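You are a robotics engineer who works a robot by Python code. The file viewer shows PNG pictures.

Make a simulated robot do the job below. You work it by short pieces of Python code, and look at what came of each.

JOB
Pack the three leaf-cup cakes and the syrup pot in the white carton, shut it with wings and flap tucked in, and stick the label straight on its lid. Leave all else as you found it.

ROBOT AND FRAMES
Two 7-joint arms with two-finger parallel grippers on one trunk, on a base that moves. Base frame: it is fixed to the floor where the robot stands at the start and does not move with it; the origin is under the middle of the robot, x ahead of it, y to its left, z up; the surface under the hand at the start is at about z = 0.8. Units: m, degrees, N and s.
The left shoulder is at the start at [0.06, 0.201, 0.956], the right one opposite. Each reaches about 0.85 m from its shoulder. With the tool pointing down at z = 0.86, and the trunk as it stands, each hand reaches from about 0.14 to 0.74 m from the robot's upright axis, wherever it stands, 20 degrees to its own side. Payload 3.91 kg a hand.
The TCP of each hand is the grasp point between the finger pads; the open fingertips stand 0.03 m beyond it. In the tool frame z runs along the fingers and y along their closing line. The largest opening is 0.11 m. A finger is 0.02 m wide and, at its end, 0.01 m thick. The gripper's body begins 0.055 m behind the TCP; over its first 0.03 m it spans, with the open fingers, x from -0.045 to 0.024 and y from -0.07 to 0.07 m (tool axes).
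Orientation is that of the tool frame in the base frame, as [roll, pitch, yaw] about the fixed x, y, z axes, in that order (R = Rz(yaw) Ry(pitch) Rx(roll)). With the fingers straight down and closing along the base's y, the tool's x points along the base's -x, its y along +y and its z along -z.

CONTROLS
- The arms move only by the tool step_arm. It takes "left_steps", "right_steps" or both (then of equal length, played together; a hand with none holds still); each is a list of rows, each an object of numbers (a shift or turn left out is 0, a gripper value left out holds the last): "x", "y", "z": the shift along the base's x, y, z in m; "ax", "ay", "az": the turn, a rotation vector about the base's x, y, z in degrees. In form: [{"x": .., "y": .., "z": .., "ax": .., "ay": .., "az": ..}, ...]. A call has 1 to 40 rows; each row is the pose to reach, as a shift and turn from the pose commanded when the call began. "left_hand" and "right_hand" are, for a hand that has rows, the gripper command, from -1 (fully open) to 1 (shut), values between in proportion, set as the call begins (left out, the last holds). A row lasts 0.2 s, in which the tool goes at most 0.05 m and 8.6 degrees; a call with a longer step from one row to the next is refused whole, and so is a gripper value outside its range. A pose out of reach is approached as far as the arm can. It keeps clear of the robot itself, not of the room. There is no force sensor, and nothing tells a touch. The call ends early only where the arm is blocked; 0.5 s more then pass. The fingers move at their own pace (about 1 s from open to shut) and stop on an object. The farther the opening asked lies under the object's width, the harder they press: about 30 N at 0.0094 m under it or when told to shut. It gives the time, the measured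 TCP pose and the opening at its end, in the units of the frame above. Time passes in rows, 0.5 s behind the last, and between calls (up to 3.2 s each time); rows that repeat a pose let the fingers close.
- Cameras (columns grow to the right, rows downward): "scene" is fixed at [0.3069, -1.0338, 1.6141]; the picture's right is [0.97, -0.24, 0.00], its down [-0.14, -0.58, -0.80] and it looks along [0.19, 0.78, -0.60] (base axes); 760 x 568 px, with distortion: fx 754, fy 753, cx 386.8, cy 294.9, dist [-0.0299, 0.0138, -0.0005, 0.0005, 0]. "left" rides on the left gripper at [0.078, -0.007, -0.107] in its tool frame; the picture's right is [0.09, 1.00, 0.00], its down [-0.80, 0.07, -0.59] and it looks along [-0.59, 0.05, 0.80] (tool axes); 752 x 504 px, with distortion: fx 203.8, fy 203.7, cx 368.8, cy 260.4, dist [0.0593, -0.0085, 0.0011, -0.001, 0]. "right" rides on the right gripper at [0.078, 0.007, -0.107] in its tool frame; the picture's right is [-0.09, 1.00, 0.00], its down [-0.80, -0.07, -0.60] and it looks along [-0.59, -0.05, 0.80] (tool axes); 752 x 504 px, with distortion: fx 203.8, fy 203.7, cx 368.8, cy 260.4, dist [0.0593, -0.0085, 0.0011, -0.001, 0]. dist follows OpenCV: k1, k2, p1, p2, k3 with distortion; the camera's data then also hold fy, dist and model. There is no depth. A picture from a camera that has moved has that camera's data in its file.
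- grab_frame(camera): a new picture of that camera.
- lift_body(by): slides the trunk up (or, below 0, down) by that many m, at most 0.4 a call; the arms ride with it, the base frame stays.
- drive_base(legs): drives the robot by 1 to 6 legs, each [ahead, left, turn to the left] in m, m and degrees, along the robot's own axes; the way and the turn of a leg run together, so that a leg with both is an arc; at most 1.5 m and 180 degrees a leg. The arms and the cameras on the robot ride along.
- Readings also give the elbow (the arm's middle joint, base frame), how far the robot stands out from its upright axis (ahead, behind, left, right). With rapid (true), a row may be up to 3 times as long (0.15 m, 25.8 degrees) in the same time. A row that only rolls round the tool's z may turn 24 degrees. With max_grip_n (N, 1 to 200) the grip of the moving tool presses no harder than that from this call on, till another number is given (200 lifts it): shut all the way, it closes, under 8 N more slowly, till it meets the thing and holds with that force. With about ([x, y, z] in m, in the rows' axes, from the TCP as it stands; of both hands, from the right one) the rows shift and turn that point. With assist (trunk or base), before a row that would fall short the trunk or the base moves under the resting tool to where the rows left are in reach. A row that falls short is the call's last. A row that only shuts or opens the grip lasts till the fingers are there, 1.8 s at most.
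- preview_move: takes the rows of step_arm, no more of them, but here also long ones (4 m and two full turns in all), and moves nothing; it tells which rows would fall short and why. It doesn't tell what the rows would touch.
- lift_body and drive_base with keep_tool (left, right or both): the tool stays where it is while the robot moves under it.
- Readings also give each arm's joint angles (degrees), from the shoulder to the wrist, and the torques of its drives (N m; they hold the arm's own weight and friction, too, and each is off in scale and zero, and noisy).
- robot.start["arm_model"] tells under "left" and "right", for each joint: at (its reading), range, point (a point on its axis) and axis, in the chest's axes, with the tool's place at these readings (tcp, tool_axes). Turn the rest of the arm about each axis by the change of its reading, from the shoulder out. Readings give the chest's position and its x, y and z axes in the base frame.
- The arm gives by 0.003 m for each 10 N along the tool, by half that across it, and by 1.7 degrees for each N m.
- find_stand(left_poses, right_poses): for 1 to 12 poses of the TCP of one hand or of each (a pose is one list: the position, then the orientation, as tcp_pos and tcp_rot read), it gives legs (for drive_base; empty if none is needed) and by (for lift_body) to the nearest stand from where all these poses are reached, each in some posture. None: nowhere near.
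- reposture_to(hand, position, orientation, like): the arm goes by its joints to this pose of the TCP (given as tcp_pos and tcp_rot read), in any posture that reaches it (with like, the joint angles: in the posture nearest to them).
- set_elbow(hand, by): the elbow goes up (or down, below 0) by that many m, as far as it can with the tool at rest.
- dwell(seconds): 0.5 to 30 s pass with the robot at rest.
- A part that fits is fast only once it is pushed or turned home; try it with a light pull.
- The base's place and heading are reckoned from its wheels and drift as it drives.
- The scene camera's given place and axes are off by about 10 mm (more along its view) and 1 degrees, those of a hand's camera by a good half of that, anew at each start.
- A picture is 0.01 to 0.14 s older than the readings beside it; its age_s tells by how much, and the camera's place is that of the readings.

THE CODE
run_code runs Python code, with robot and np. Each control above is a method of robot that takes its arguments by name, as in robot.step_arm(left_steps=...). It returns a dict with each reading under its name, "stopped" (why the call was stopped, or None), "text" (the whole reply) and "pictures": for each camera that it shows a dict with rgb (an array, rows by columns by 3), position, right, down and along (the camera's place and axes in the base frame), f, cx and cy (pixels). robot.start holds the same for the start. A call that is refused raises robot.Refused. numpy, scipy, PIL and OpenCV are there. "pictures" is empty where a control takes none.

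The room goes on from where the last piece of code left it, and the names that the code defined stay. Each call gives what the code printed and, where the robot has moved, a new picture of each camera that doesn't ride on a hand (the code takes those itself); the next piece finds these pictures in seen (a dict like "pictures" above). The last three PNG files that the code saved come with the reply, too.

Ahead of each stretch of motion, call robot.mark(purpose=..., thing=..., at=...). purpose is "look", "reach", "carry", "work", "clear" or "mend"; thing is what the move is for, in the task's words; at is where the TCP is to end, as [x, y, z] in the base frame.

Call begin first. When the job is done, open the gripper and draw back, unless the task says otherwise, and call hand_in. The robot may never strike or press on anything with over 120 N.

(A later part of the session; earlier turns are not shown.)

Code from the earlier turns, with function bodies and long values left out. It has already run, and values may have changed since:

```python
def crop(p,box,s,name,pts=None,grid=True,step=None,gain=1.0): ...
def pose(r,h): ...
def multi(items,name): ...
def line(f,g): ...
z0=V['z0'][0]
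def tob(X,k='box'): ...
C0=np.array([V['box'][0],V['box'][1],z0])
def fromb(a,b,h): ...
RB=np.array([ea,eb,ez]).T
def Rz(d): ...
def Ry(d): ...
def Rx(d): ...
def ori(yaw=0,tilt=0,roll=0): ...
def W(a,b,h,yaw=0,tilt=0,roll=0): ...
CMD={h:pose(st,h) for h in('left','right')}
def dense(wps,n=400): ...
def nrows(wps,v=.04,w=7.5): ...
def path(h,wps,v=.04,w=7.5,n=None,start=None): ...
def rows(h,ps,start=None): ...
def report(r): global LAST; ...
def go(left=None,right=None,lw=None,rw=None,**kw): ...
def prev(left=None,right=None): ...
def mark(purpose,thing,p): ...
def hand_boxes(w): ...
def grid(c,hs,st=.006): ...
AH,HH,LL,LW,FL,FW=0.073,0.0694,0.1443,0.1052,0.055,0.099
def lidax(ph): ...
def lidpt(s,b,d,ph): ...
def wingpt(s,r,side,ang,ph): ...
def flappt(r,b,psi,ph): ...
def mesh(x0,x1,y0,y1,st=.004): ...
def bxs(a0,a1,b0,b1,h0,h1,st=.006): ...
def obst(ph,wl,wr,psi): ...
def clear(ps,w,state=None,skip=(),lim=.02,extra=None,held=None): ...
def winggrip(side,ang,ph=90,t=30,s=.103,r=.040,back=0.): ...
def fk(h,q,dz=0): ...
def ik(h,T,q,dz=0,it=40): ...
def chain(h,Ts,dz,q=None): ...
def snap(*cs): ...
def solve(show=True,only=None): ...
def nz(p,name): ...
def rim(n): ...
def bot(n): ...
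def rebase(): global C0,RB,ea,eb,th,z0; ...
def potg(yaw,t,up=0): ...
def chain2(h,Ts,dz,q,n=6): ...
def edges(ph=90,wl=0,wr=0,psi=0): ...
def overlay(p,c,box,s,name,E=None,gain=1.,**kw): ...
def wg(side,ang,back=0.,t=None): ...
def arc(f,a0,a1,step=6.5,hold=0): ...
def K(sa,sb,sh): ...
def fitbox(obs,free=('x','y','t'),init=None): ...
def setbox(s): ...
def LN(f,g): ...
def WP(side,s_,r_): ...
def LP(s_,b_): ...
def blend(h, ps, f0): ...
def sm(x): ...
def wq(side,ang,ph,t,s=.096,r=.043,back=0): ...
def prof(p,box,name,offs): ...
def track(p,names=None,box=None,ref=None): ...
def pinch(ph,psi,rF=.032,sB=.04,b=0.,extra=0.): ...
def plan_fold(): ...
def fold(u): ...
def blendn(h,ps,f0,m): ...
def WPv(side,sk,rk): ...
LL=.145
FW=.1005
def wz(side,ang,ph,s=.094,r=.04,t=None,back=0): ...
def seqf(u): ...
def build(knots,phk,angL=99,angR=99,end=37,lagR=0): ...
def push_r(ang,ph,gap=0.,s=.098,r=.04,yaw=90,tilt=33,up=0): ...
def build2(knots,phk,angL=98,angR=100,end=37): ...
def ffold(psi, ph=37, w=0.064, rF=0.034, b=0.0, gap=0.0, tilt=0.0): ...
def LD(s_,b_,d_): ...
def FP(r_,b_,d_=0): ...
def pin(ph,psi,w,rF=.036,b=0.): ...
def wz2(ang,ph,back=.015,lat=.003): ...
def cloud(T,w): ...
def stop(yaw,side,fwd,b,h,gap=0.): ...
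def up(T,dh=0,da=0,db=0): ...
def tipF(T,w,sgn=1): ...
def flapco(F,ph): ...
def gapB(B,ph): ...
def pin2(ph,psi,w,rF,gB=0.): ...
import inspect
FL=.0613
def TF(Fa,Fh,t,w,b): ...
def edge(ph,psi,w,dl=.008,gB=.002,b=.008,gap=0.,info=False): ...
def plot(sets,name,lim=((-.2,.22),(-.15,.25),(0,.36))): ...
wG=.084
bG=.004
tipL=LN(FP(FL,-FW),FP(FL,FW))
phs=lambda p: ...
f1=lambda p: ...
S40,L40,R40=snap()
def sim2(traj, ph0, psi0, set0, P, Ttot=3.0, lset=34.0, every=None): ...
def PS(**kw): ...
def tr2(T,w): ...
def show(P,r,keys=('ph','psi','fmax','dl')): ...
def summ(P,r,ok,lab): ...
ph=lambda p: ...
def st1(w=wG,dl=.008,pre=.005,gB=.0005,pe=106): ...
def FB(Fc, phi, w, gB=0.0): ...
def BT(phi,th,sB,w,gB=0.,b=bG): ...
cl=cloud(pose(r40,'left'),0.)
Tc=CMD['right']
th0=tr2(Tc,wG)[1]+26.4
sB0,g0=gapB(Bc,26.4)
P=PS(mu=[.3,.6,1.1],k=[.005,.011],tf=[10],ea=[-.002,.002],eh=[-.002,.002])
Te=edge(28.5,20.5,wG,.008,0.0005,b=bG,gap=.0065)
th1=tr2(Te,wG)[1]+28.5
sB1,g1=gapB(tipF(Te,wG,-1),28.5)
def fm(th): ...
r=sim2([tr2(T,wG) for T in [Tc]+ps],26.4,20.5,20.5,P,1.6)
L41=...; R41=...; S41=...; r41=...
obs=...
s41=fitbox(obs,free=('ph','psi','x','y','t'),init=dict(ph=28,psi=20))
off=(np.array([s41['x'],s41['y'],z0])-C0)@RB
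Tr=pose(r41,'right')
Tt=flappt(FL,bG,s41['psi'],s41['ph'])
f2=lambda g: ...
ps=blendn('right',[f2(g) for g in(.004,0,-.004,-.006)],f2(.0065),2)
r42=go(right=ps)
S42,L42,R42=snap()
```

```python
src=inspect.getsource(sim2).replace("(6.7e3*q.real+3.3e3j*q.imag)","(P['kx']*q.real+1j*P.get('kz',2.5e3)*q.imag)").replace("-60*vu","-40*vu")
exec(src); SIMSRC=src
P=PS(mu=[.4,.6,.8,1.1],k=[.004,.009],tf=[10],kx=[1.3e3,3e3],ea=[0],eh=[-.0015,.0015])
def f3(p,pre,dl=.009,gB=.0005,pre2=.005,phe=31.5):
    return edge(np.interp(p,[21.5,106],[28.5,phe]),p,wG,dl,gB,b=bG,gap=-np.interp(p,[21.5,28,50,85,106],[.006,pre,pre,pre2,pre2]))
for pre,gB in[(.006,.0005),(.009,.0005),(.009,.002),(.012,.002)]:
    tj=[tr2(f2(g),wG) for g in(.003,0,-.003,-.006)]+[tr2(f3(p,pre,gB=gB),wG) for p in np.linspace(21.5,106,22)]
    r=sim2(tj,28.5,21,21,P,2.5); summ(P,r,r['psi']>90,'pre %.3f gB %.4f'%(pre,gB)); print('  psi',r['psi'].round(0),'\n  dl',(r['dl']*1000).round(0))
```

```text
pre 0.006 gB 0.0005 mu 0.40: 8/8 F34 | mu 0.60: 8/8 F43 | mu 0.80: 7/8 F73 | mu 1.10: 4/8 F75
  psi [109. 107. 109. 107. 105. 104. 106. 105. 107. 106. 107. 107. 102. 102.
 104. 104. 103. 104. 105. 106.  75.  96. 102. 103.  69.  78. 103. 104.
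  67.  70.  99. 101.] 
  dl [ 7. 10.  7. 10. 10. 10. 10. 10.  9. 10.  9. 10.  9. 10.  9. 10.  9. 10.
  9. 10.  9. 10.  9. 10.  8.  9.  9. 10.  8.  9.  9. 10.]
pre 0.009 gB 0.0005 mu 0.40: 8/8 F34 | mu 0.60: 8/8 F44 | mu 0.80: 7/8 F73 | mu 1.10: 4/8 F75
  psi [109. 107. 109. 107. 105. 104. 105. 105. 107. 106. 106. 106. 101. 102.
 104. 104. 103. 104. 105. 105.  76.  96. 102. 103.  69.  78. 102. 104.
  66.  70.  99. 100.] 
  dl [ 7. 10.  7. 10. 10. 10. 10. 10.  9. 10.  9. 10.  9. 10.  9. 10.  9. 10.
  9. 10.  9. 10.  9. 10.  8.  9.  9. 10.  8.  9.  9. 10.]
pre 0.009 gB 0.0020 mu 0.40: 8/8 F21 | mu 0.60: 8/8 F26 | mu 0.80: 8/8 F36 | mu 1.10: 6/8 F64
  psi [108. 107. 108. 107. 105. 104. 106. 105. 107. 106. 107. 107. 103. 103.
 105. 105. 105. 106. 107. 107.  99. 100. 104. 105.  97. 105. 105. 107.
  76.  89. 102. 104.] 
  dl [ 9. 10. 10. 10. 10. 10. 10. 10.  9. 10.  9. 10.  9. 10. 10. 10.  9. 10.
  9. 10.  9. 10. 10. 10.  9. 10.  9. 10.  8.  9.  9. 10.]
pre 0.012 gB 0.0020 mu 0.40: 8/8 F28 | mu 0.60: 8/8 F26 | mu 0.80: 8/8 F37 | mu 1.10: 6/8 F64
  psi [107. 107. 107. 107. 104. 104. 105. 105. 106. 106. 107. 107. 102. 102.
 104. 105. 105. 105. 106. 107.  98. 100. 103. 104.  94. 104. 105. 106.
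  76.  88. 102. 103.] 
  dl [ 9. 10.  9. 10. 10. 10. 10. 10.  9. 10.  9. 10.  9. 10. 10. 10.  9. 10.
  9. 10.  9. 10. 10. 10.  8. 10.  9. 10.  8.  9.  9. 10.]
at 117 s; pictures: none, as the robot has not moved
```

```python
def f3(p,pre=.009,g1=.001,g2=.005,pre2=.005,phe=31.5,dl=.009):
    return edge(np.interp(p,[21.5,106],[28.5,phe]),p,wG,dl,np.interp(p,[21.5,28,55],[.0005,g1,g2]),b=bG,gap=-np.interp(p,[21.5,28,50,85,106],[.006,pre,pre,pre2,pre2]))
for pre,g1,g2 in[(.009,.001,.005),(.009,.002,.007),(.011,.002,.005)]:
    tj=[tr2(f2(g),wG) for g in(.003,0,-.003,-.006)]+[tr2(f3(p,pre,g1,g2),wG) for p in np.linspace(21.5,106,22)]
    r=sim2(tj,28.5,21,21,P,2.5); summ(P,r,r['psi']>90,'pre %.3f g %.3f %.3f'%(pre,g1,g2)); print('  psi',r['psi'].round(0),'\n  dl',(r['dl']*1000).round(0),'\n ph',r['ph'].round(0))
ps=[f3(p) for p in(30,50,70,85,95,106)]
for T in ps: print(tr2(T,wG))
clear(ps,wG,skip=('lid','flap','wl','wr'),extra={'lefthand':cl},lim=.03)
```

```text
pre 0.009 g 0.001 0.005 mu 0.40: 6/8 F21 | mu 0.60: 8/8 F19 | mu 0.80: 8/8 F17 | mu 1.10: 8/8 F16
  psi [105. 103. 105. 103. 102.  21. 102.  25. 105. 103. 105. 103. 102.  98.
 103.  99. 105. 103. 106. 103. 102.  99. 103. 100. 107. 106. 108. 107.
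 104. 103. 106. 105.] 
  dl [ 14.  18.  15.  18.  14. 101.  16.  97.  13.  17.  14.  18.  13.  19.
  15.  20.  13.  16.  14.  17.  12.  16.  14.  18.   9.  10.   9.  10.
   9.  10.  10.  10.] 
 ph [34. 36. 34. 37. 34. 37. 35. 37. 34. 36. 34. 36. 34. 37. 35. 37. 33. 36.
 34. 36. 33. 36. 34. 37. 32. 34. 33. 34. 32. 33. 33. 34.]
pre 0.009 g 0.002 0.007 mu 0.40: 2/8 F19 | mu 0.60: 2/8 F18 | mu 0.80: 4/8 F28 | mu 1.10: 8/8 F15
  psi [100.  24.  99.  26.  21.  21.  24.  21. 100.  25. 100.  26.  24.  21.
  26.  23. 100.  29. 100.  29.  92.  27.  93.  27. 106. 106. 106. 106.
 104. 103. 105. 105.] 
  dl [ 23. 100.  24.  99. 102. 103.  99. 103.  21. 100.  22.  98. 100. 103.
  97. 101.  21.  96.  22.  96.  24.  98.  25.  98.  11.  11.  12.  13.
   9.  10.  11.  11.] 
 ph [37. 38. 37. 38. 37. 39. 36. 38. 36. 38. 37. 38. 37. 38. 36. 38. 36. 38.
 37. 38. 37. 38. 38. 38. 33. 34. 33. 35. 32. 33. 33. 34.]
pre 0.011 g 0.002 0.005 mu 0.40: 8/8 F24 | mu 0.60: 8/8 F22 | mu 0.80: 8/8 F20 | mu 1.10: 8/8 F18
  psi [105. 103. 105. 103. 102.  99. 102.  98. 105. 103. 105. 103. 102.  99.
 103.  99. 105. 103. 106. 103. 102.  99. 103. 100. 107. 106. 107. 106.
 104. 103. 106. 105.] 
  dl [14. 17. 15. 18. 14. 20. 16. 22. 13. 17. 14. 18. 13. 17. 15. 19. 13. 16.
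 14. 17. 12. 16. 14. 18.  9. 10. 10. 12.  9. 10. 10. 11.] 
 ph [34. 36. 34. 37. 34. 37. 35. 38. 33. 36. 34. 36. 34. 36. 35. 37. 33. 36.
 34. 36. 33. 36. 34. 37. 32. 34. 33. 34. 32. 33. 33. 34.]
(np.complex128(-0.1063883643283025+0.12999511344902248j), np.float64(-3.1496825480089745), 0.084)
(np.complex128(-0.10025285889074294+0.11341291477678273j), np.float64(9.65087272438835), 0.084)
(np.complex128(-0.09050987073189372+0.09810408960525774j), np.float64(19.67630087181844), 0.084)
(np.complex128(-0.07992131396996754+0.08848093249905742j), np.float64(23.946024675436487), 0.084)
(np.complex128(-0.07075889569673297+0.08372310306037578j), np.float64(23.846540793107874), 0.084)
(np.complex128(-0.0599903741172798+0.0799745239034857j), np.float64(21.666797646370505), 0.084)
clear [((0.0048, 5), ('fing', 'lefthand')), ((0.0073, 5), ('tip', 'walls')), ((0.0091, 5), ('tip', 'lefthand')), ((0.0183, 5), ('body', 'lefthand')), ((0.0295, 5), ('fing', 'walls'))]
at 117 s; pictures: none, as the robot has not moved
```

```python
def f3(p,pre=.011,pre2=.006,phe=31.,dl=.009,g2=.0045):
    return edge(np.interp(p,[21.5,106],[28.5,phe]),p,wG,dl,np.interp(p,[21.5,28,55,80],[.0005,.001,.002,g2]),b=bG,gap=-np.interp(p,[21.5,27,50,85,106],[.006,pre,pre,pre2,pre2]))
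tj=[tr2(f2(g),wG) for g in(.003,0,-.003,-.006)]+[tr2(f3(p),wG) for p in np.linspace(21.5,106,22)]
r=sim2(tj,28.5,21,21,P,2.5); summ(P,r,r['psi']>90,''); print(r['psi'].round(0),(r['dl']*1000).round(0))
if (r['psi']>90).all():
    ps=arc(f3,21.5,62,step=6.)
    mark('work','flap of the carton',ps[-1][0])
    r43=go(right=ps)
    S43,L43,R43=snap()
    print(r43['right_joint torques'],r43['left_joint torques'])
    multi([(S43,(260,230,440,410),4),(R43,(280,100,480,300),4)],'m43.png')
```

```text
mu 0.40: 8/8 F26 | mu 0.60: 8/8 F24 | mu 0.80: 8/8 F22 | mu 1.10: 8/8 F21
[107. 105. 107. 105. 105. 103. 105. 103. 107. 105. 107. 105. 104. 103.
 106. 104. 108. 106. 108. 106. 104. 103. 106. 104. 108. 107. 108. 108.
 102. 104. 106. 106.] [12. 15. 13. 16. 10. 14. 12. 16. 11. 14. 12. 15. 10. 13. 11. 15.  9. 13.
 10. 14.  9. 12. 10. 14.  9. 10.  9. 10.  9. 10. 10. 10.]
t 119.5 stopped None
left box [0.0893 0.0248 0.0794] err [0.0036 0.0011 0.0015] ang 0.6 w 0.0001 [-12.8, 79.6, 21.5, 38.4, -15.2, 71.0, -61.7]
right box [-0.0641  0.0051  0.1438] err [-0.0038  0.0011  0.0015] ang 0.2 w 0.0856 [-15.3, 38.3, 16.0, 105.9, -52.7, 51.0, -2.4]
[-0.88, -8.98, -0.44, -7.86, -1.26, 0.18, 0.01] [-6.2, -17.92, 5.35, -0.85, 0.8, 3.03, -0.08]
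at 120 s; pictures: scene, m43.png
```

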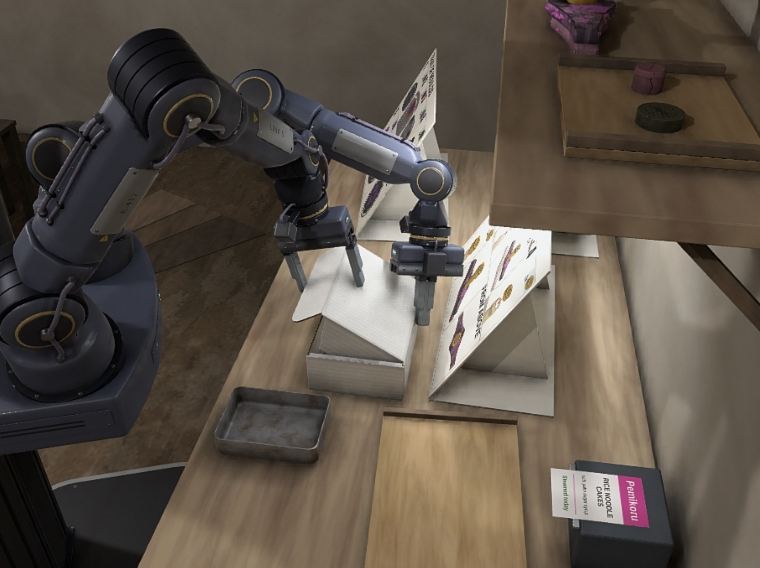

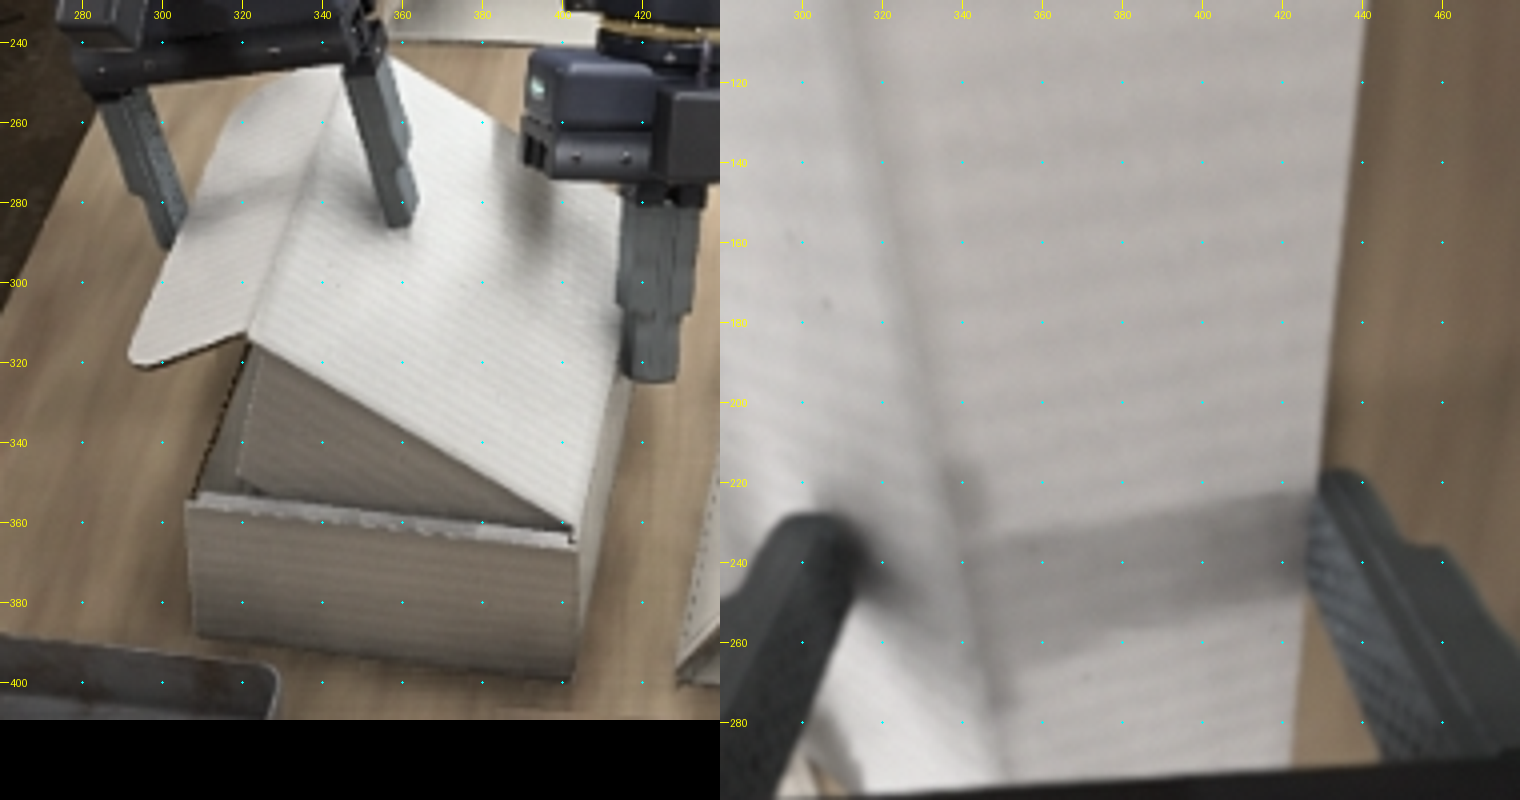

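```python
crop(S43,(280,260,350,395),8,'m43a.png'); crop(R43,(60,0,460,300),3,'m43b.png')
```

```text
at 120 s; pictures: m43a.png, m43b.png
```

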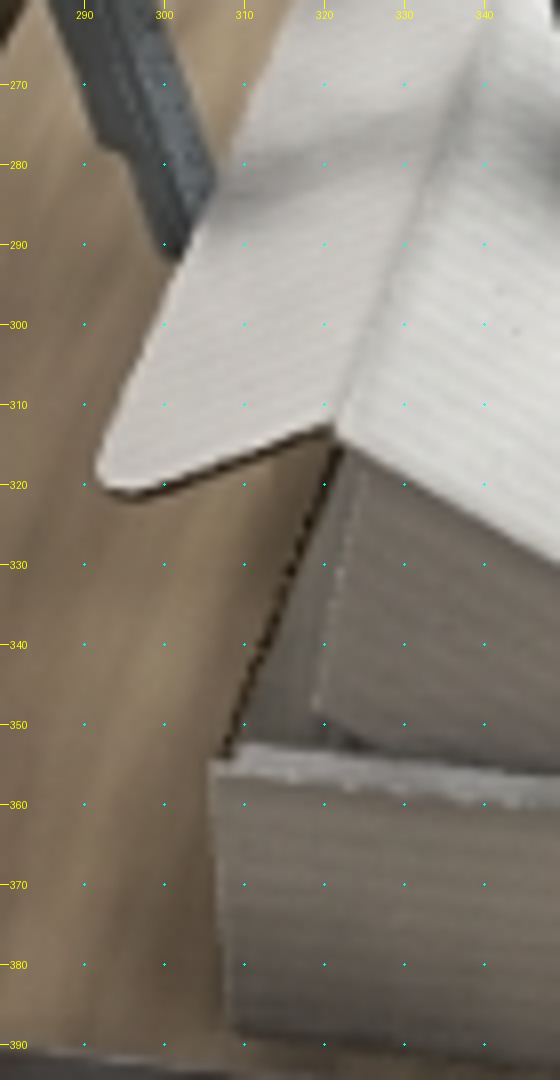

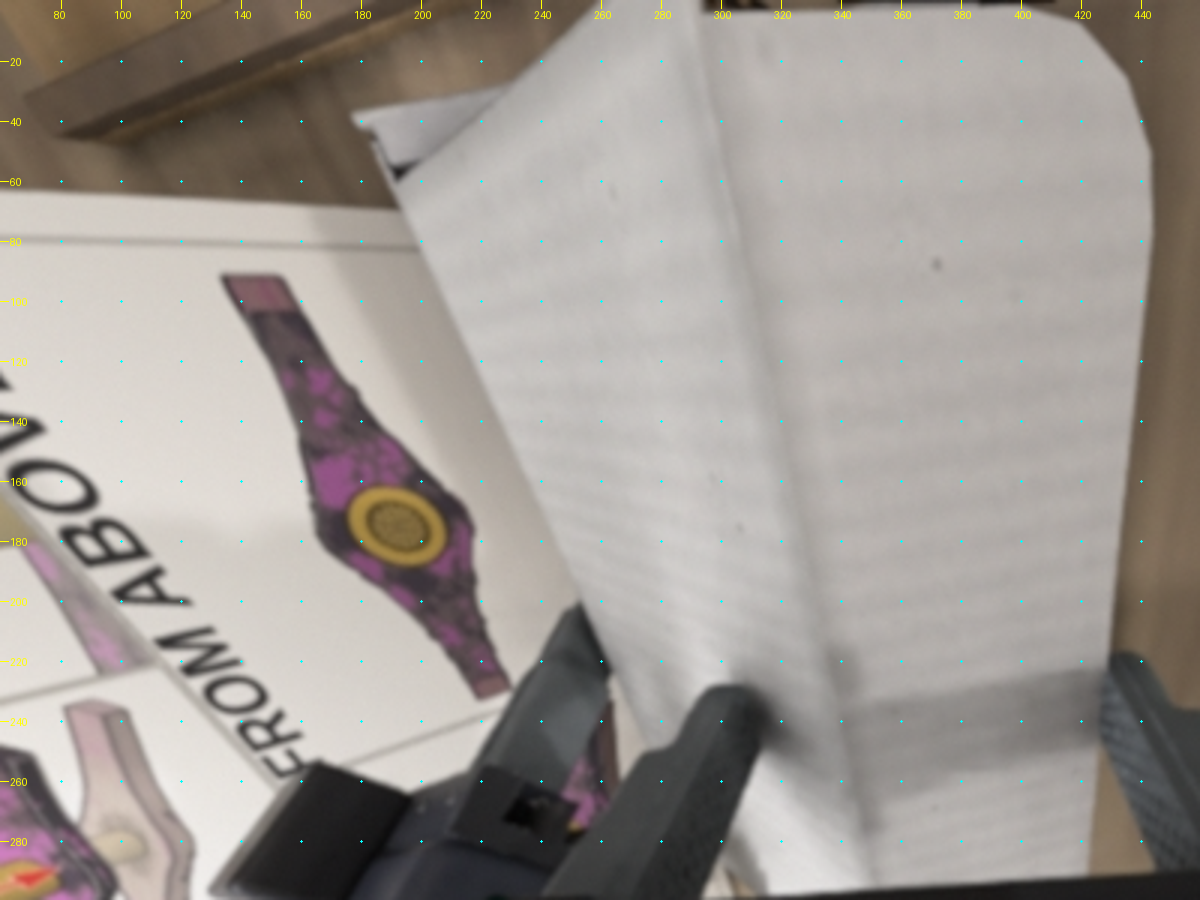

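```python
obs=[('scene',S43,LD(LL,-LW,-.0015),321.3,314),
('scene',S43,tipL,292.5,315),('scene',S43,tipL,316,261),
('scene',S43,LN(FP(0,-FW),FP(.06,-FW)),300,320.8),
('right',R43,tipL,443,85),('right',R43,tipL,433,180),('right',R43,tipL,422.3,285),
('right',R43,LN(LD(0,-LW,-.0015),LD(LL,-LW,-.0015)),256,2),('right',R43,LN(LD(0,-LW,-.0015),LD(LL,-LW,-.0015)),200,53),
('right',R43,K(1,-1,1),177,37.5),
('scene',S43,K(-1,-1,1),305.7,355.3)]
s43=fitbox(obs,free=('ph','psi','x','y','t'),init=dict(ph=30,psi=60)); off=(np.array([s43['x'],s43['y'],z0])-C0)@RB; print('shift',off)
Tr=pose(r43,'right'); print(gapB(tipF(Tr,.0856,-1)-off,s43['ph']))
Tt=flappt(FL,bG,s43['psi'],s43['ph']); print('T in tool',(fromb(*(Tt+off))-Tr[0])@Tr[1])
ps=arc(f3,62,105,step=6.); prev(right=ps)
clear(ps,.0856,skip=('lid','flap','wl','wr'),extra={'lefthand':cloud(pose(r43,'left'),0)},lim=.03)
clear([pose(r43,'left')],0,skip=('lid','flap','wl','wr','walls'),lim=.03)
```

```text
{'ph': 30.1786, 'psi': 63.0428, 'x': 0.514, 'y': -0.0857, 't': -22.1767} moved [ 0.0006 -0.0097  0.    ] turn -0.66 res [-1.6 -1.   0.3  0.7 -0.5 -0.8 -0.4  0.9 -0.6  1.4 -0.8  0.7 -1.  -0.3]
shift [0.0012 0.001  0.    ]
(np.float64(0.10577271809730478), np.float64(0.001221743032203165))
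T in tool [-0.      0.0453  0.0247]
every row is in reach
clear [((0.0061, 8), ('tip', 'walls')), ((0.007, 8), ('fing', 'lefthand')), ((0.0109, 8), ('tip', 'lefthand')), ((0.0192, 8), ('body', 'lefthand')), ((0.029, 8), ('fing', 'walls'))]
clear [((0.0217, 0), ('body', 'sign'))]
at 120 s; pictures: scene
```

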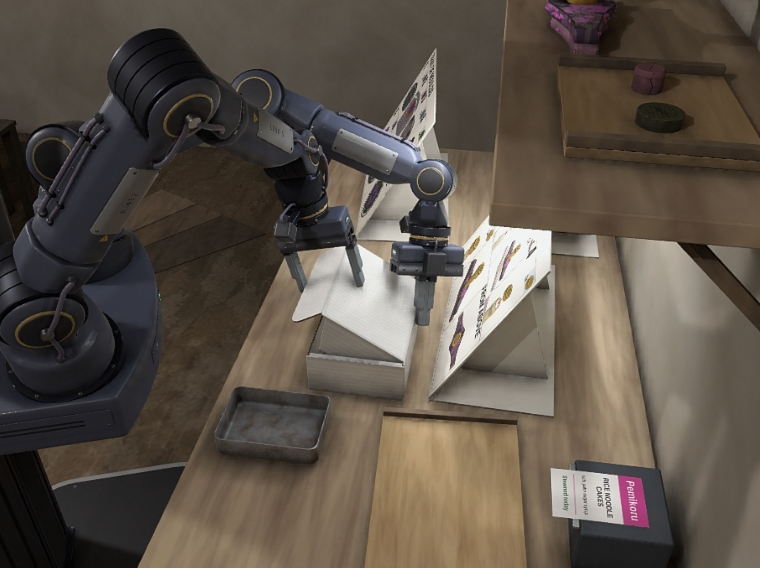

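```python
mark('work','flap of the carton',ps[-1][0])
r44=go(right=ps)
S44,L44,R44=snap()
print(r44['right_joint torques'],r44['left_joint torques'])
multi([(S44,(280,240,400,400),6),(R44,(260,0,480,300),3)],'m44.png')
```

```text
t 121.7 stopped None
left box [0.0869 0.0246 0.0791] err [0.0011 0.001  0.0012] ang 0.3 w 0.0001 [-12.8, 79.5, 21.5, 38.6, -15.2, 71.4, -61.6]
right box [-0.034   0.0024  0.1228] err [-0.002  -0.0016  0.0004] ang 0.4 w 0.0848 [-18.4, 41.5, 9.6, 106.4, -64.0, 46.0, 6.4]
[-3.51, -9.28, 1.91, -6.14, -0.45, -0.08, 0.1] [-6.22, -17.91, 5.91, -1.81, 0.74, 1.22, -0.17]
at 122 s; pictures: scene, m44.png
```

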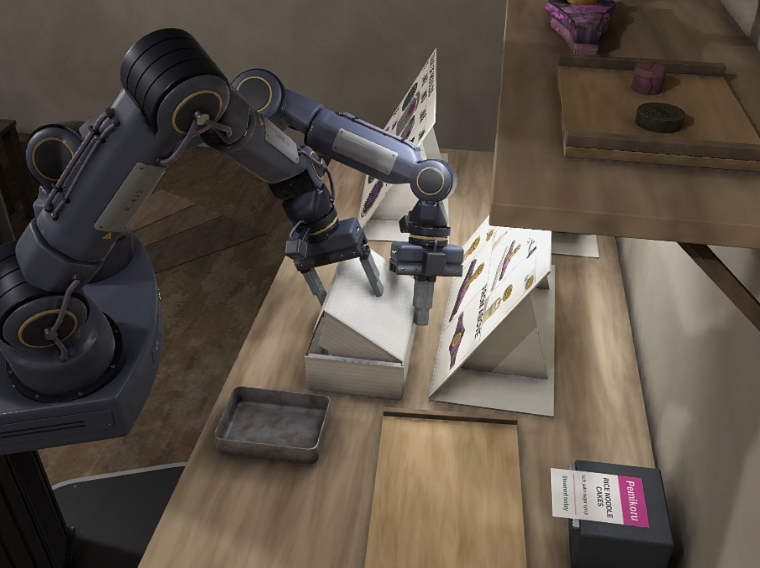

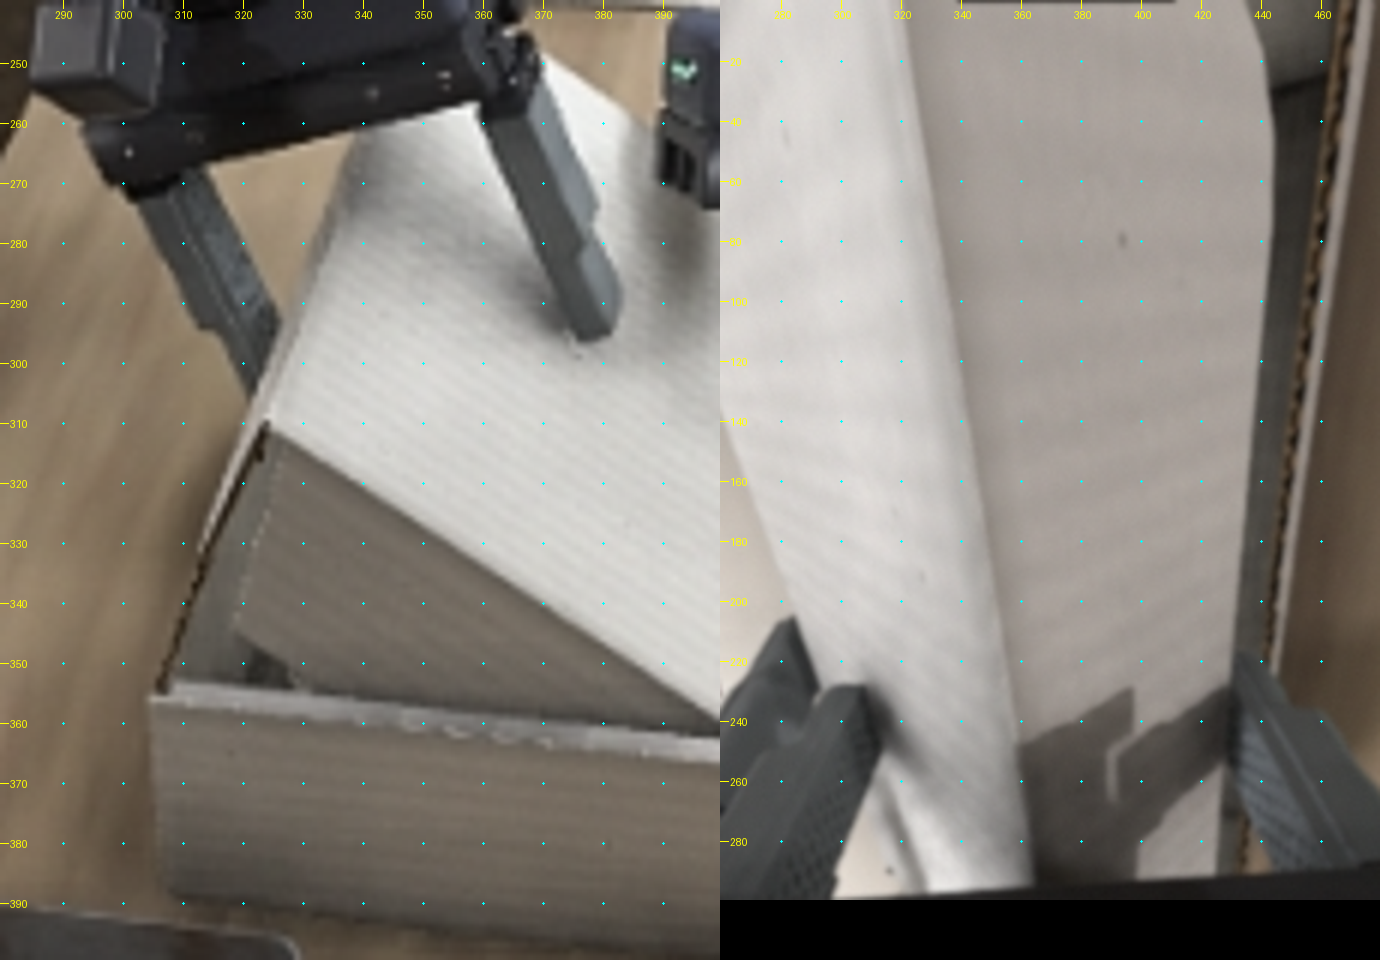

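```python
obs=[('scene',S44,LD(LL,-LW,-.0015),323.7,309.8),
('right',R44,tipL,443,70),('right',R44,tipL,433.7,180),('right',R44,tipL,425,285),
('right',R44,LN(lambda s:np.array([-.0735,-.1,.069]),lambda s:np.array([-.0735,.1,.069])),465,20),
('right',R44,LN(lambda s:np.array([-.0735,-.1,.069]),lambda s:np.array([-.0735,.1,.069])),446,180),
('scene',S44,LN(LD(0,-LW,-.0015),LD(LL,-LW,-.0015)),390,353),
('scene',S44,K(-1,-1,1),304.4,355.7)]
s44=fitbox(obs,free=('ph','psi','x','y','t'),init=dict(ph=33,psi=108)); off=(np.array([s44['x'],s44['y'],z0])-C0)@RB; print('shift',off)
Tr=pose(r44,'right'); print(gapB(tipF(Tr,.0848,-1)-off,s44['ph']))
Tt=flappt(FL,bG,s44['psi'],s44['ph']); print('T',Tt,'in tool',(fromb(*(Tt+off))-Tr[0])@Tr[1])
def f4(p):
    x=[48,62,80,105]
    return edge(np.interp(p,x,[32,32,31.5,31]),p,wG,np.interp(p,x,[-.002,.005,.008,.009]),np.interp(p,x,[.0005,.001,.0035,.0045]),b=bG,gap=np.interp(p,x,[.002,.001,-.002,-.006]))
def face(phi,psi,w,rF=.04,gF=0.,gB=0.,b=bG,info=False):
    a=np.radians(psi); n=.0015+gF; F=np.array([LL+rF*np.cos(a)+n*np.sin(a),rF*np.sin(a)-n*np.cos(a)])
    th=np.degrees(np.arcsin((F[1]+.0015+gB)/w)); X=lidpt(F[0],b,F[1],phi)
    if info: print('ph %.1f psi %.0f th %.1f t %.1f F'%(phi,psi,th,th-phi),X[[0,2]],'sB %.3f'%(F[0]-w*np.cos(np.radians(th))),'T',flappt(FL,0,psi,phi)[[0,2]])
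    return TF(X[0],X[2],th-phi,w,b)
P=PS(mu=[.4,.6,.8,1.1],k=[.003,.006],tf=[10],kx=[1.5e3,3e3],ea=[0],eh=[-.0015,.0015])
tj=[tr2(f2(g),wG) for g in(.003,0,-.003,-.006)]+[tr2(f3(p),wG) for p in np.linspace(21.5,105,16)]+[tr2(f4(p),wG) for p in np.linspace(105,48,12)]
r=sim2(tj,28.5,21,21,P,3.5); summ(P,r,r['psi']<60,'retreat'); print(r['psi'].round(0),r['ph'].round(0),(r['dl']*1000).round(0),(r['xb']*1000).round(0))
w2=.06
for p in(55,70,85,100,110): face(32,p,w2,.04,info=True)
for p in(26,22,19): face(p,110,w2,.04,info=True)
tj=[tr2(face(32,55,w2,.04,.003),w2)]+[tr2(face(32,p,w2,.04,-.002,.001),w2) for p in np.linspace(55,110,10)]+[tr2(face(p,110,w2,.04,-.002,0),w2) for p in np.linspace(32,19,5)]
r=sim2(tj,32,55,55,P,2.5); summ(P,r,(r['T'].imag<.062)&(r['T'].real>-.072),'tuck'); print(r['psi'].round(0),r['ph'].round(0),(r['T'].imag*1000).round(0))
```

```text
{'ph': 34.7469, 'psi': 102.569, 'x': 0.512, 'y': -0.0874, 't': -21.6442} moved [-0.0007 -0.0121  0.    ] turn -0.12 res [-0.7 -0.5  0.  -0.3  0.4  0.2 -0.6 -0.4 -0.3  0.6]
shift [ 0.     -0.0014  0.    ]
(np.float64(0.07028609943118096), np.float64(-0.0002626383437321412))
T [-0.0688  0.004   0.0953] in tool [-0.0002  0.0425  0.0129]
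retreat mu 0.40: 8/8 F26 | mu 0.60: 8/8 F24 | mu 0.80: 7/8 F83 | mu 1.10: 6/8 F84
[53. 52. 54. 52. 53. 52. 53. 52. 34. 53. 34. 53. 34. 52. 34. 52. 60. 53.
 61. 53. 55. 52. 57. 52. 60. 57. 62. 60. 57. 44. 59. 58.] [32. 33. 32. 33. 32. 33. 32. 33. 32. 33. 32. 33. 33. 33. 32. 33. 43. 33.
 44. 33. 41. 33. 42. 33. 43. 45. 43. 46. 42. 40. 42. 46.] [-8. -7. -9. -7. -7. -5. -8. -6. 13. -7. 13. -7. 13. -5. 14. -6. 12. -7.
 13. -7. 13. -5. 13. -6. 12. 18. 12. 18. 12. 19. 12. 19.] [  0.   0.   0.   0.   0.   0.   0.   0.   0.   0.   0.   0.   0.   0.
  -0.   0. -14.   0. -19.   0. -10.   0. -16.   0. -14. -16. -19. -22.
 -12.  -8. -17. -21.]
ph 32.0 psi 55 th 33.8 t 1.8 F [-0.0869  0.132 ] sB 0.119 T [-0.1059  0.1223]
ph 32.0 psi 70 th 40.0 t 8.0 F [-0.0819  0.1228] sB 0.114 T [-0.0978  0.1085]
ph 32.0 psi 85 th 43.4 t 11.4 F [-0.0747  0.1152] sB 0.106 T [-0.0864  0.0973]
ph 32.0 psi 100 th 43.3 t 11.3 F [-0.0658  0.1097] sB 0.096 T [-0.0724  0.0894]
ph 32.0 psi 110 th 41.3 t 9.3 F [-0.0593  0.1074] sB 0.088 T [-0.0622  0.0863]
ph 26.0 psi 110 th 41.3 t 15.3 F [-0.0625  0.0933] sB 0.088 T [-0.0632  0.072 ]
ph 22.0 psi 110 th 41.3 t 19.3 F [-0.0638  0.0838] sB 0.088 T [-0.0631  0.0625]
ph 19.0 psi 110 th 41.3 t 22.3 F [-0.0644  0.0766] sB 0.088 T [-0.0625  0.0553]
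tuck mu 0.40: 8/8 F9 | mu 0.60: 8/8 F12 | mu 0.80: 7/8 F29 | mu 1.10: 6/8 F25
[109. 109. 111. 110. 105. 105. 108. 107. 108. 108. 110. 110. 104. 104.
 107. 107. 107. 107. 110. 110. 105. 103. 106. 106. 104. 106. 110. 110.
  97.  97. 104. 106.] [18. 20. 19. 20. 18. 20. 19. 21. 18. 20. 19. 20. 18. 20. 19. 21. 18. 20.
 19. 21. 19. 24. 20. 21. 18. 20. 19. 21. 18. 20. 20. 21.] [53. 57. 54. 58. 54. 57. 55. 59. 54. 58. 55. 59. 54. 58. 56. 60. 54. 58.
 55. 59. 55. 68. 57. 60. 54. 58. 56. 59. 54. 59. 58. 61.]
at 122 s; pictures: none, as the robot has not moved
```

```python
def f4(p):
    x=[52,62,80,104]
    return edge(np.interp(p,x,[33,33.2,33.8,34.5]),p,wG,np.interp(p,x,[.016,.018,.019,.018]),.0003,b=bG,gap=np.interp(p,x,[.004,.002,0,-.002]))
print(tr2(f4(104),wG),tr2(CMD['right'],wG))
ps=blendn('right',arc(f4,104,52,step=9.),f4(104),3)
tj=[tr2(f2(g),wG) for g in(.003,0,-.003,-.006)]+[tr2(f3(p),wG) for p in np.linspace(21.5,105,16)]+[tr2(T,wG) for T in ps]
r=sim2(tj,28.5,21,21,P,3.2); summ(P,r,r['psi']<60,'retreat'); print(r['psi'].round(0),r['ph'].round(0),(r['dl']*1000).round(0),(r['xb']*1000).round(0))
for T in ps: print(tr2(T,wG))
if r['fmax'].max()<32 and r['xb'].min()>-.006:
    mark('reach','flap of the carton',ps[-1][0])
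    r45=go(right=ps)
    S45,L45,R45=snap()
    print(r45['right_joint torques'],r45['left_joint torques'])
    multi([(S45,(275,230,355,395),6),(R45,(160,0,480,300),3)],'m45.png')
```

```text
(np.complex128(-0.060308745855375566+0.07867727874708874j), np.float64(21.874218004280426), 0.084) (np.complex128(-0.060284106737201235+0.07927862814234743j), np.float64(21.231144507250843), 0.084)
retreat mu 0.40: 8/8 F26 | mu 0.60: 8/8 F24 | mu 0.80: 8/8 F22 | mu 1.10: 8/8 F21
[53. 52. 54. 52. 53. 52. 53. 52. 54. 53. 54. 53. 53. 52. 53. 52. 54. 53.
 54. 53. 53. 52. 53. 52. 54. 54. 55. 54. 53. 53. 54. 53.] [33. 34. 33. 34. 33. 34. 33. 34. 33. 34. 33. 34. 33. 34. 33. 34. 33. 34.
 33. 34. 33. 34. 33. 34. 33. 34. 33. 34. 33. 34. 33. 34.] [13. 15. 13. 15. 15. 16. 14. 16. 13. 15. 13. 15. 15. 16. 14. 16. 13. 15.
 12. 14. 14. 16. 14. 15. 13. 14. 12. 13. 15. 16. 14. 15.] [0. 0. 0. 0. 0. 0. 0. 0. 0. 0. 0. 0. 0. 0. 0. 0. 0. 0. 0. 0. 0. 0. 0. 0.
 0. 0. 0. 0. 0. 0. 0. 0.]
(np.complex128(-0.0639131822475696+0.08030603266285241j), np.float64(22.558411282403448), 0.084)
(np.complex128(-0.07138297203326435+0.08330287393774705j), np.float64(24.374558872228814), 0.084)
(np.complex128(-0.07890909910486758+0.08727166838970568j), np.float64(25.10374884780724), 0.084)
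(np.complex128(-0.08630884654303643+0.092423426129567j), np.float64(24.31374529913201), 0.084)
(np.complex128(-0.09346581902036336+0.09852414170886414j), np.float64(22.27308500959266), 0.084)
(np.complex128(-0.10028144510381684+0.10569350792415144j), np.float64(19.118432256026896), 0.084)
(np.complex128(-0.1046414530153151+0.11119644750989999j), np.float64(16.47564527930823), 0.084)
(np.complex128(-0.10616828687896704+0.11334574250886897j), np.float64(15.382868496571968), 0.084)
t 123.9 stopped None
left box [0.0844 0.0246 0.0784] err [-0.0013  0.0009  0.0005] ang 0.3 w 0.0001 [-12.8, 79.6, 21.5, 38.8, -15.1, 71.5, -61.6]
right box [-0.0742  0.0038  0.1518] err [-0.0006 -0.0002 -0.0016] ang 0.3 w 0.0838 [-17.8, 36.4, 15.1, 107.9, -52.9, 51.0, -0.2]
[-3.72, -8.33, 2.54, -4.65, -0.18, 0.15, 0.05] [-6.06, -19.16, 5.41, -3.5, 0.53, 0.05, -0.12]
at 124 s; pictures: scene, m45.png
```

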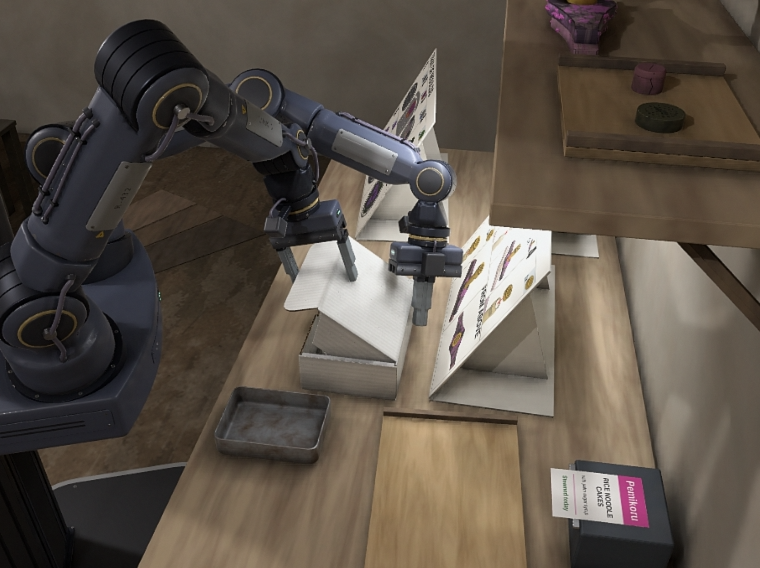

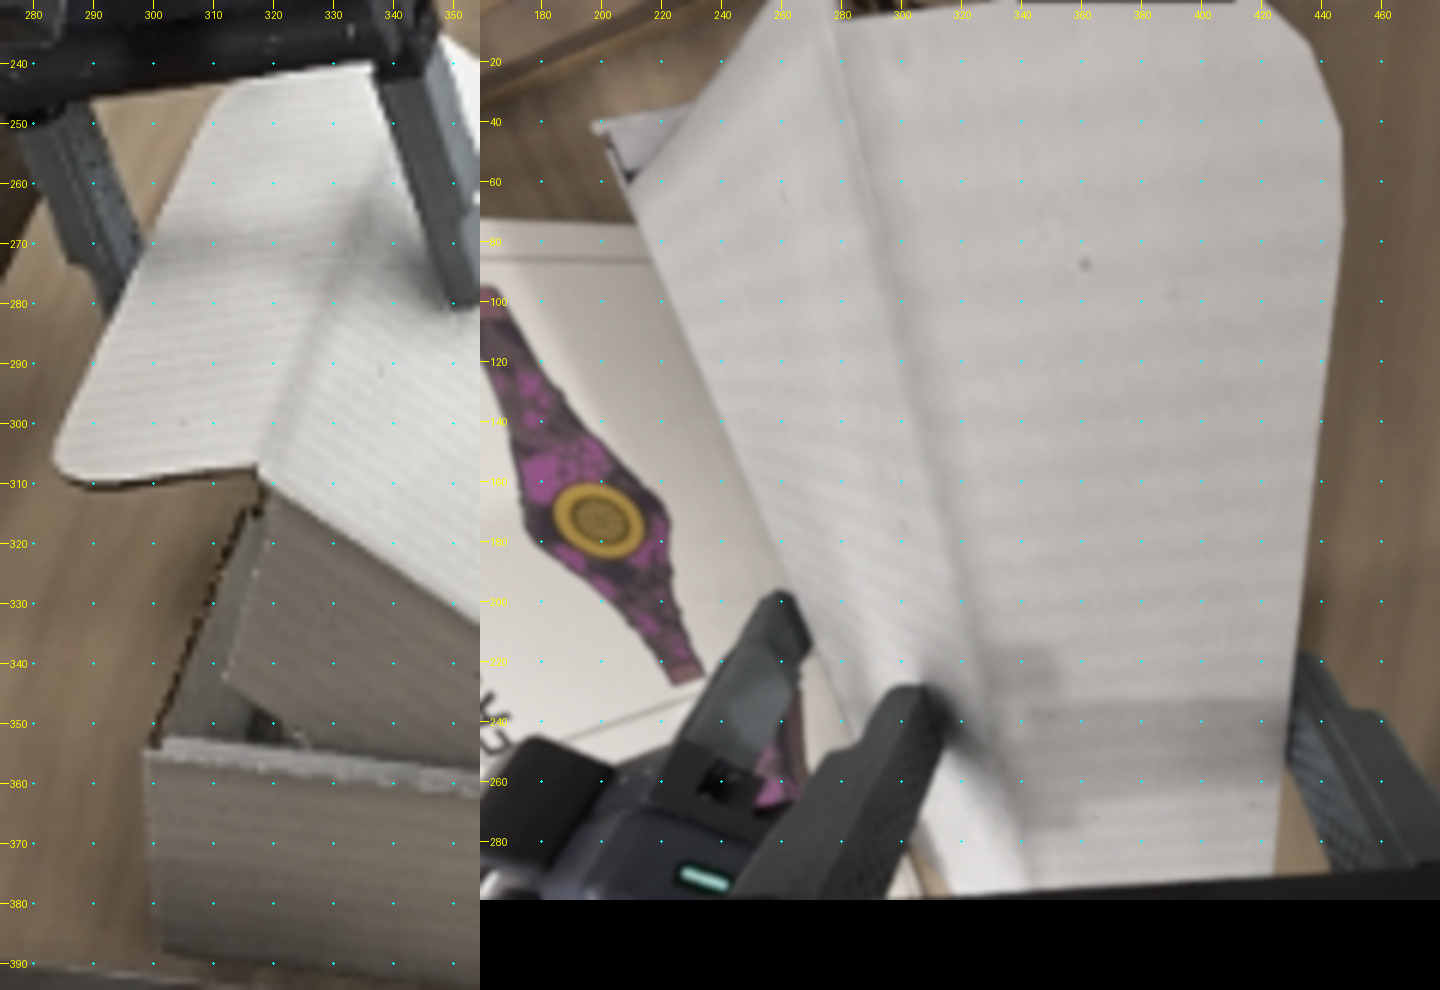

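```python
obs=[('scene',S45,LD(LL,-LW,-.0015),317.2,308.7),
('scene',S45,tipL,284.3,301.5),('scene',S45,tipL,308.5,250),
('scene',S45,LN(FP(0,-FW),FP(.06,-FW)),294,309.7),
('right',R45,tipL,446.7,80),('right',R45,tipL,434.7,180),('right',R45,tipL,424,285),
('right',R45,LN(LD(0,-LW,-.0015),LD(LL,-LW,-.0015)),254,2),('right',R45,LN(LD(0,-LW,-.0015),LD(LL,-LW,-.0015)),216,54),
('right',R45,LN(LD(0,-LW,-.0015),LD(0,LW,-.0015)),236,120),('right',R45,LN(LD(0,-LW,-.0015),LD(0,LW,-.0015)),260,182),
('scene',S45,K(-1,-1,1),298.4,354.7)]
s45=fitbox(obs[:9]+obs[11:],free=('ph','psi','x','y','t'),init=dict(ph=33,psi=45)); off=(np.array([s45['x'],s45['y'],z0])-C0)@RB; print('shift',off)
Tr=pose(r45,'right'); print(gapB(tipF(Tr,.0838,-1)-off,s45['ph']))
Tt=flappt(FL,bG,s45['psi'],s45['ph']); print('T',Tt,'in tool',(fromb(*(Tt+off))-Tr[0])@Tr[1])
multi([(S45,(370,340,420,410),8),(L45,(280,0,520,300),3)],'m45b.png')
```

```text
{'ph': 34.9552, 'psi': 53.3447, 'x': 0.5052, 'y': -0.0816, 't': -22.3257} moved [-0.0092 -0.0092  0.    ] turn -0.81 res [ 0.  -1.7 -0.5  0.2 -0.  -0.8  0.4  1.1 -0.6  1.5 -0.  -0.7]
shift [-0.0085  0.0013  0.    ]
(np.float64(0.11143777708066276), np.float64(-0.0007219198728159931))
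T [-0.1035  0.004   0.1331] in tool [-0.0017  0.0414  0.0081]
at 124 s; pictures: m45b.png
```

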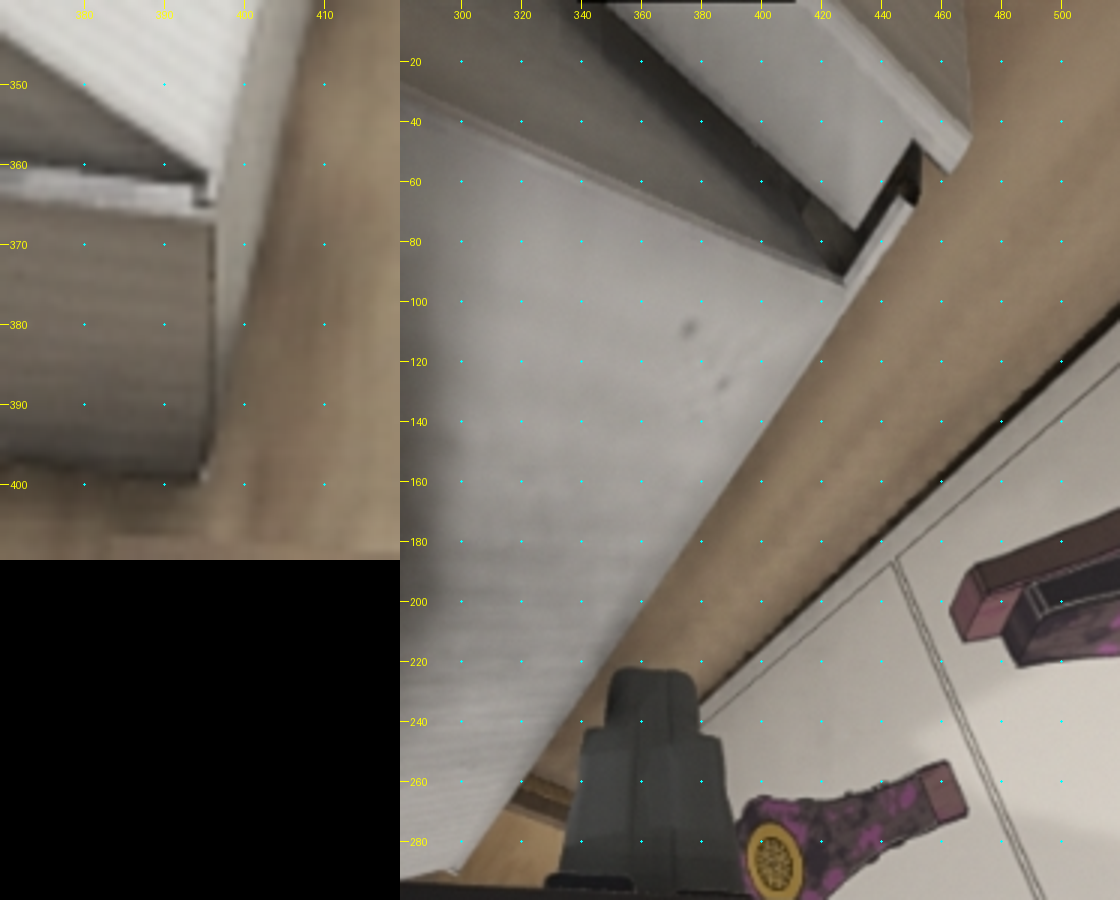

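```python
Cprev=C0.copy(); s45b=dict(s45); s45b['t']=-22.4; setbox(s45b)
Tc=CMD['right']; Bc=tipF(Tc,wG,-1); ph45=34.9; th0=tr2(Tc,wG)[1]+ph45; sB0,g0=gapB(Bc,ph45); print(th0,sB0,g0,Bc)
bG=float(Bc[1]); w3=.096
ps=[Tc]+[BT(ph45,th0-1,sB0,.092,g0,b=bG)]+arc(lambda th:BT(ph45,th,sB0,w3,g0,b=bG),th0-1,28,step=7.5)
cl=cloud(pose(r45,'left'),0.)
clear(ps,w3,skip=('lid','flap','wl','wr'),extra={'lefthand':cl},lim=.03)
for w2 in(.06,.065):
    q=[face(33,p,w2,.04,b=bG) for p in(55,85,110)]+[face(p,110,w2,.04,b=bG) for p in(26,19)]
    clear(q,w2,skip=('lid','flap','wl','wr'),extra={'lefthand':cl-[.0085,0,0]},lim=.03)
mark('reach','flap of the carton',ps[-1][0])
r46=go(right=ps,rw=w3)
S46,L46,R46=snap()
multi([(S46,(275,230,355,395),6),(R46,(100,0,480,300),3)],'m46.png')
```

```text
50.28268136328045 0.11180368620548861 0.0012558595382972885 [-0.0166  0.0028  0.1356]
clear [((0.0264, 6), ('body', 'lefthand'))]
clear [((0.0035, 4), ('tip', 'walls')), ((0.0044, 2), ('body', 'lefthand')), ((0.0126, 2), ('fing', 'lefthand')), ((0.0158, 2), ('tip', 'lefthand')), ((0.0278, 4), ('fing', 'walls')), ((0.0296, 2), ('back', 'lefthand'))]
clear [((0.0012, 2), ('body', 'lefthand')), ((0.0041, 4), ('tip', 'walls')), ((0.0059, 2), ('fing', 'lefthand')), ((0.0107, 2), ('tip', 'lefthand')), ((0.0206, 2), ('back', 'lefthand')), ((0.0286, 4), ('fing', 'walls'))]
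t 126.0 stopped None
left box [0.0932 0.0227 0.0783] err [-0.0012  0.0009  0.0004] ang 0.3 w 0.0001 [-12.8, 79.5, 21.5, 38.9, -15.2, 71.5, -61.6]
right box [-0.0603  0.0032  0.1701] err [ 0.0004  0.0004 -0.001 ] ang 0.1 w 0.096 [-5.7, 40.4, 23.8, 93.5, -30.7, 66.4, -23.4]
at 126 s; pictures: scene, m46.png
```

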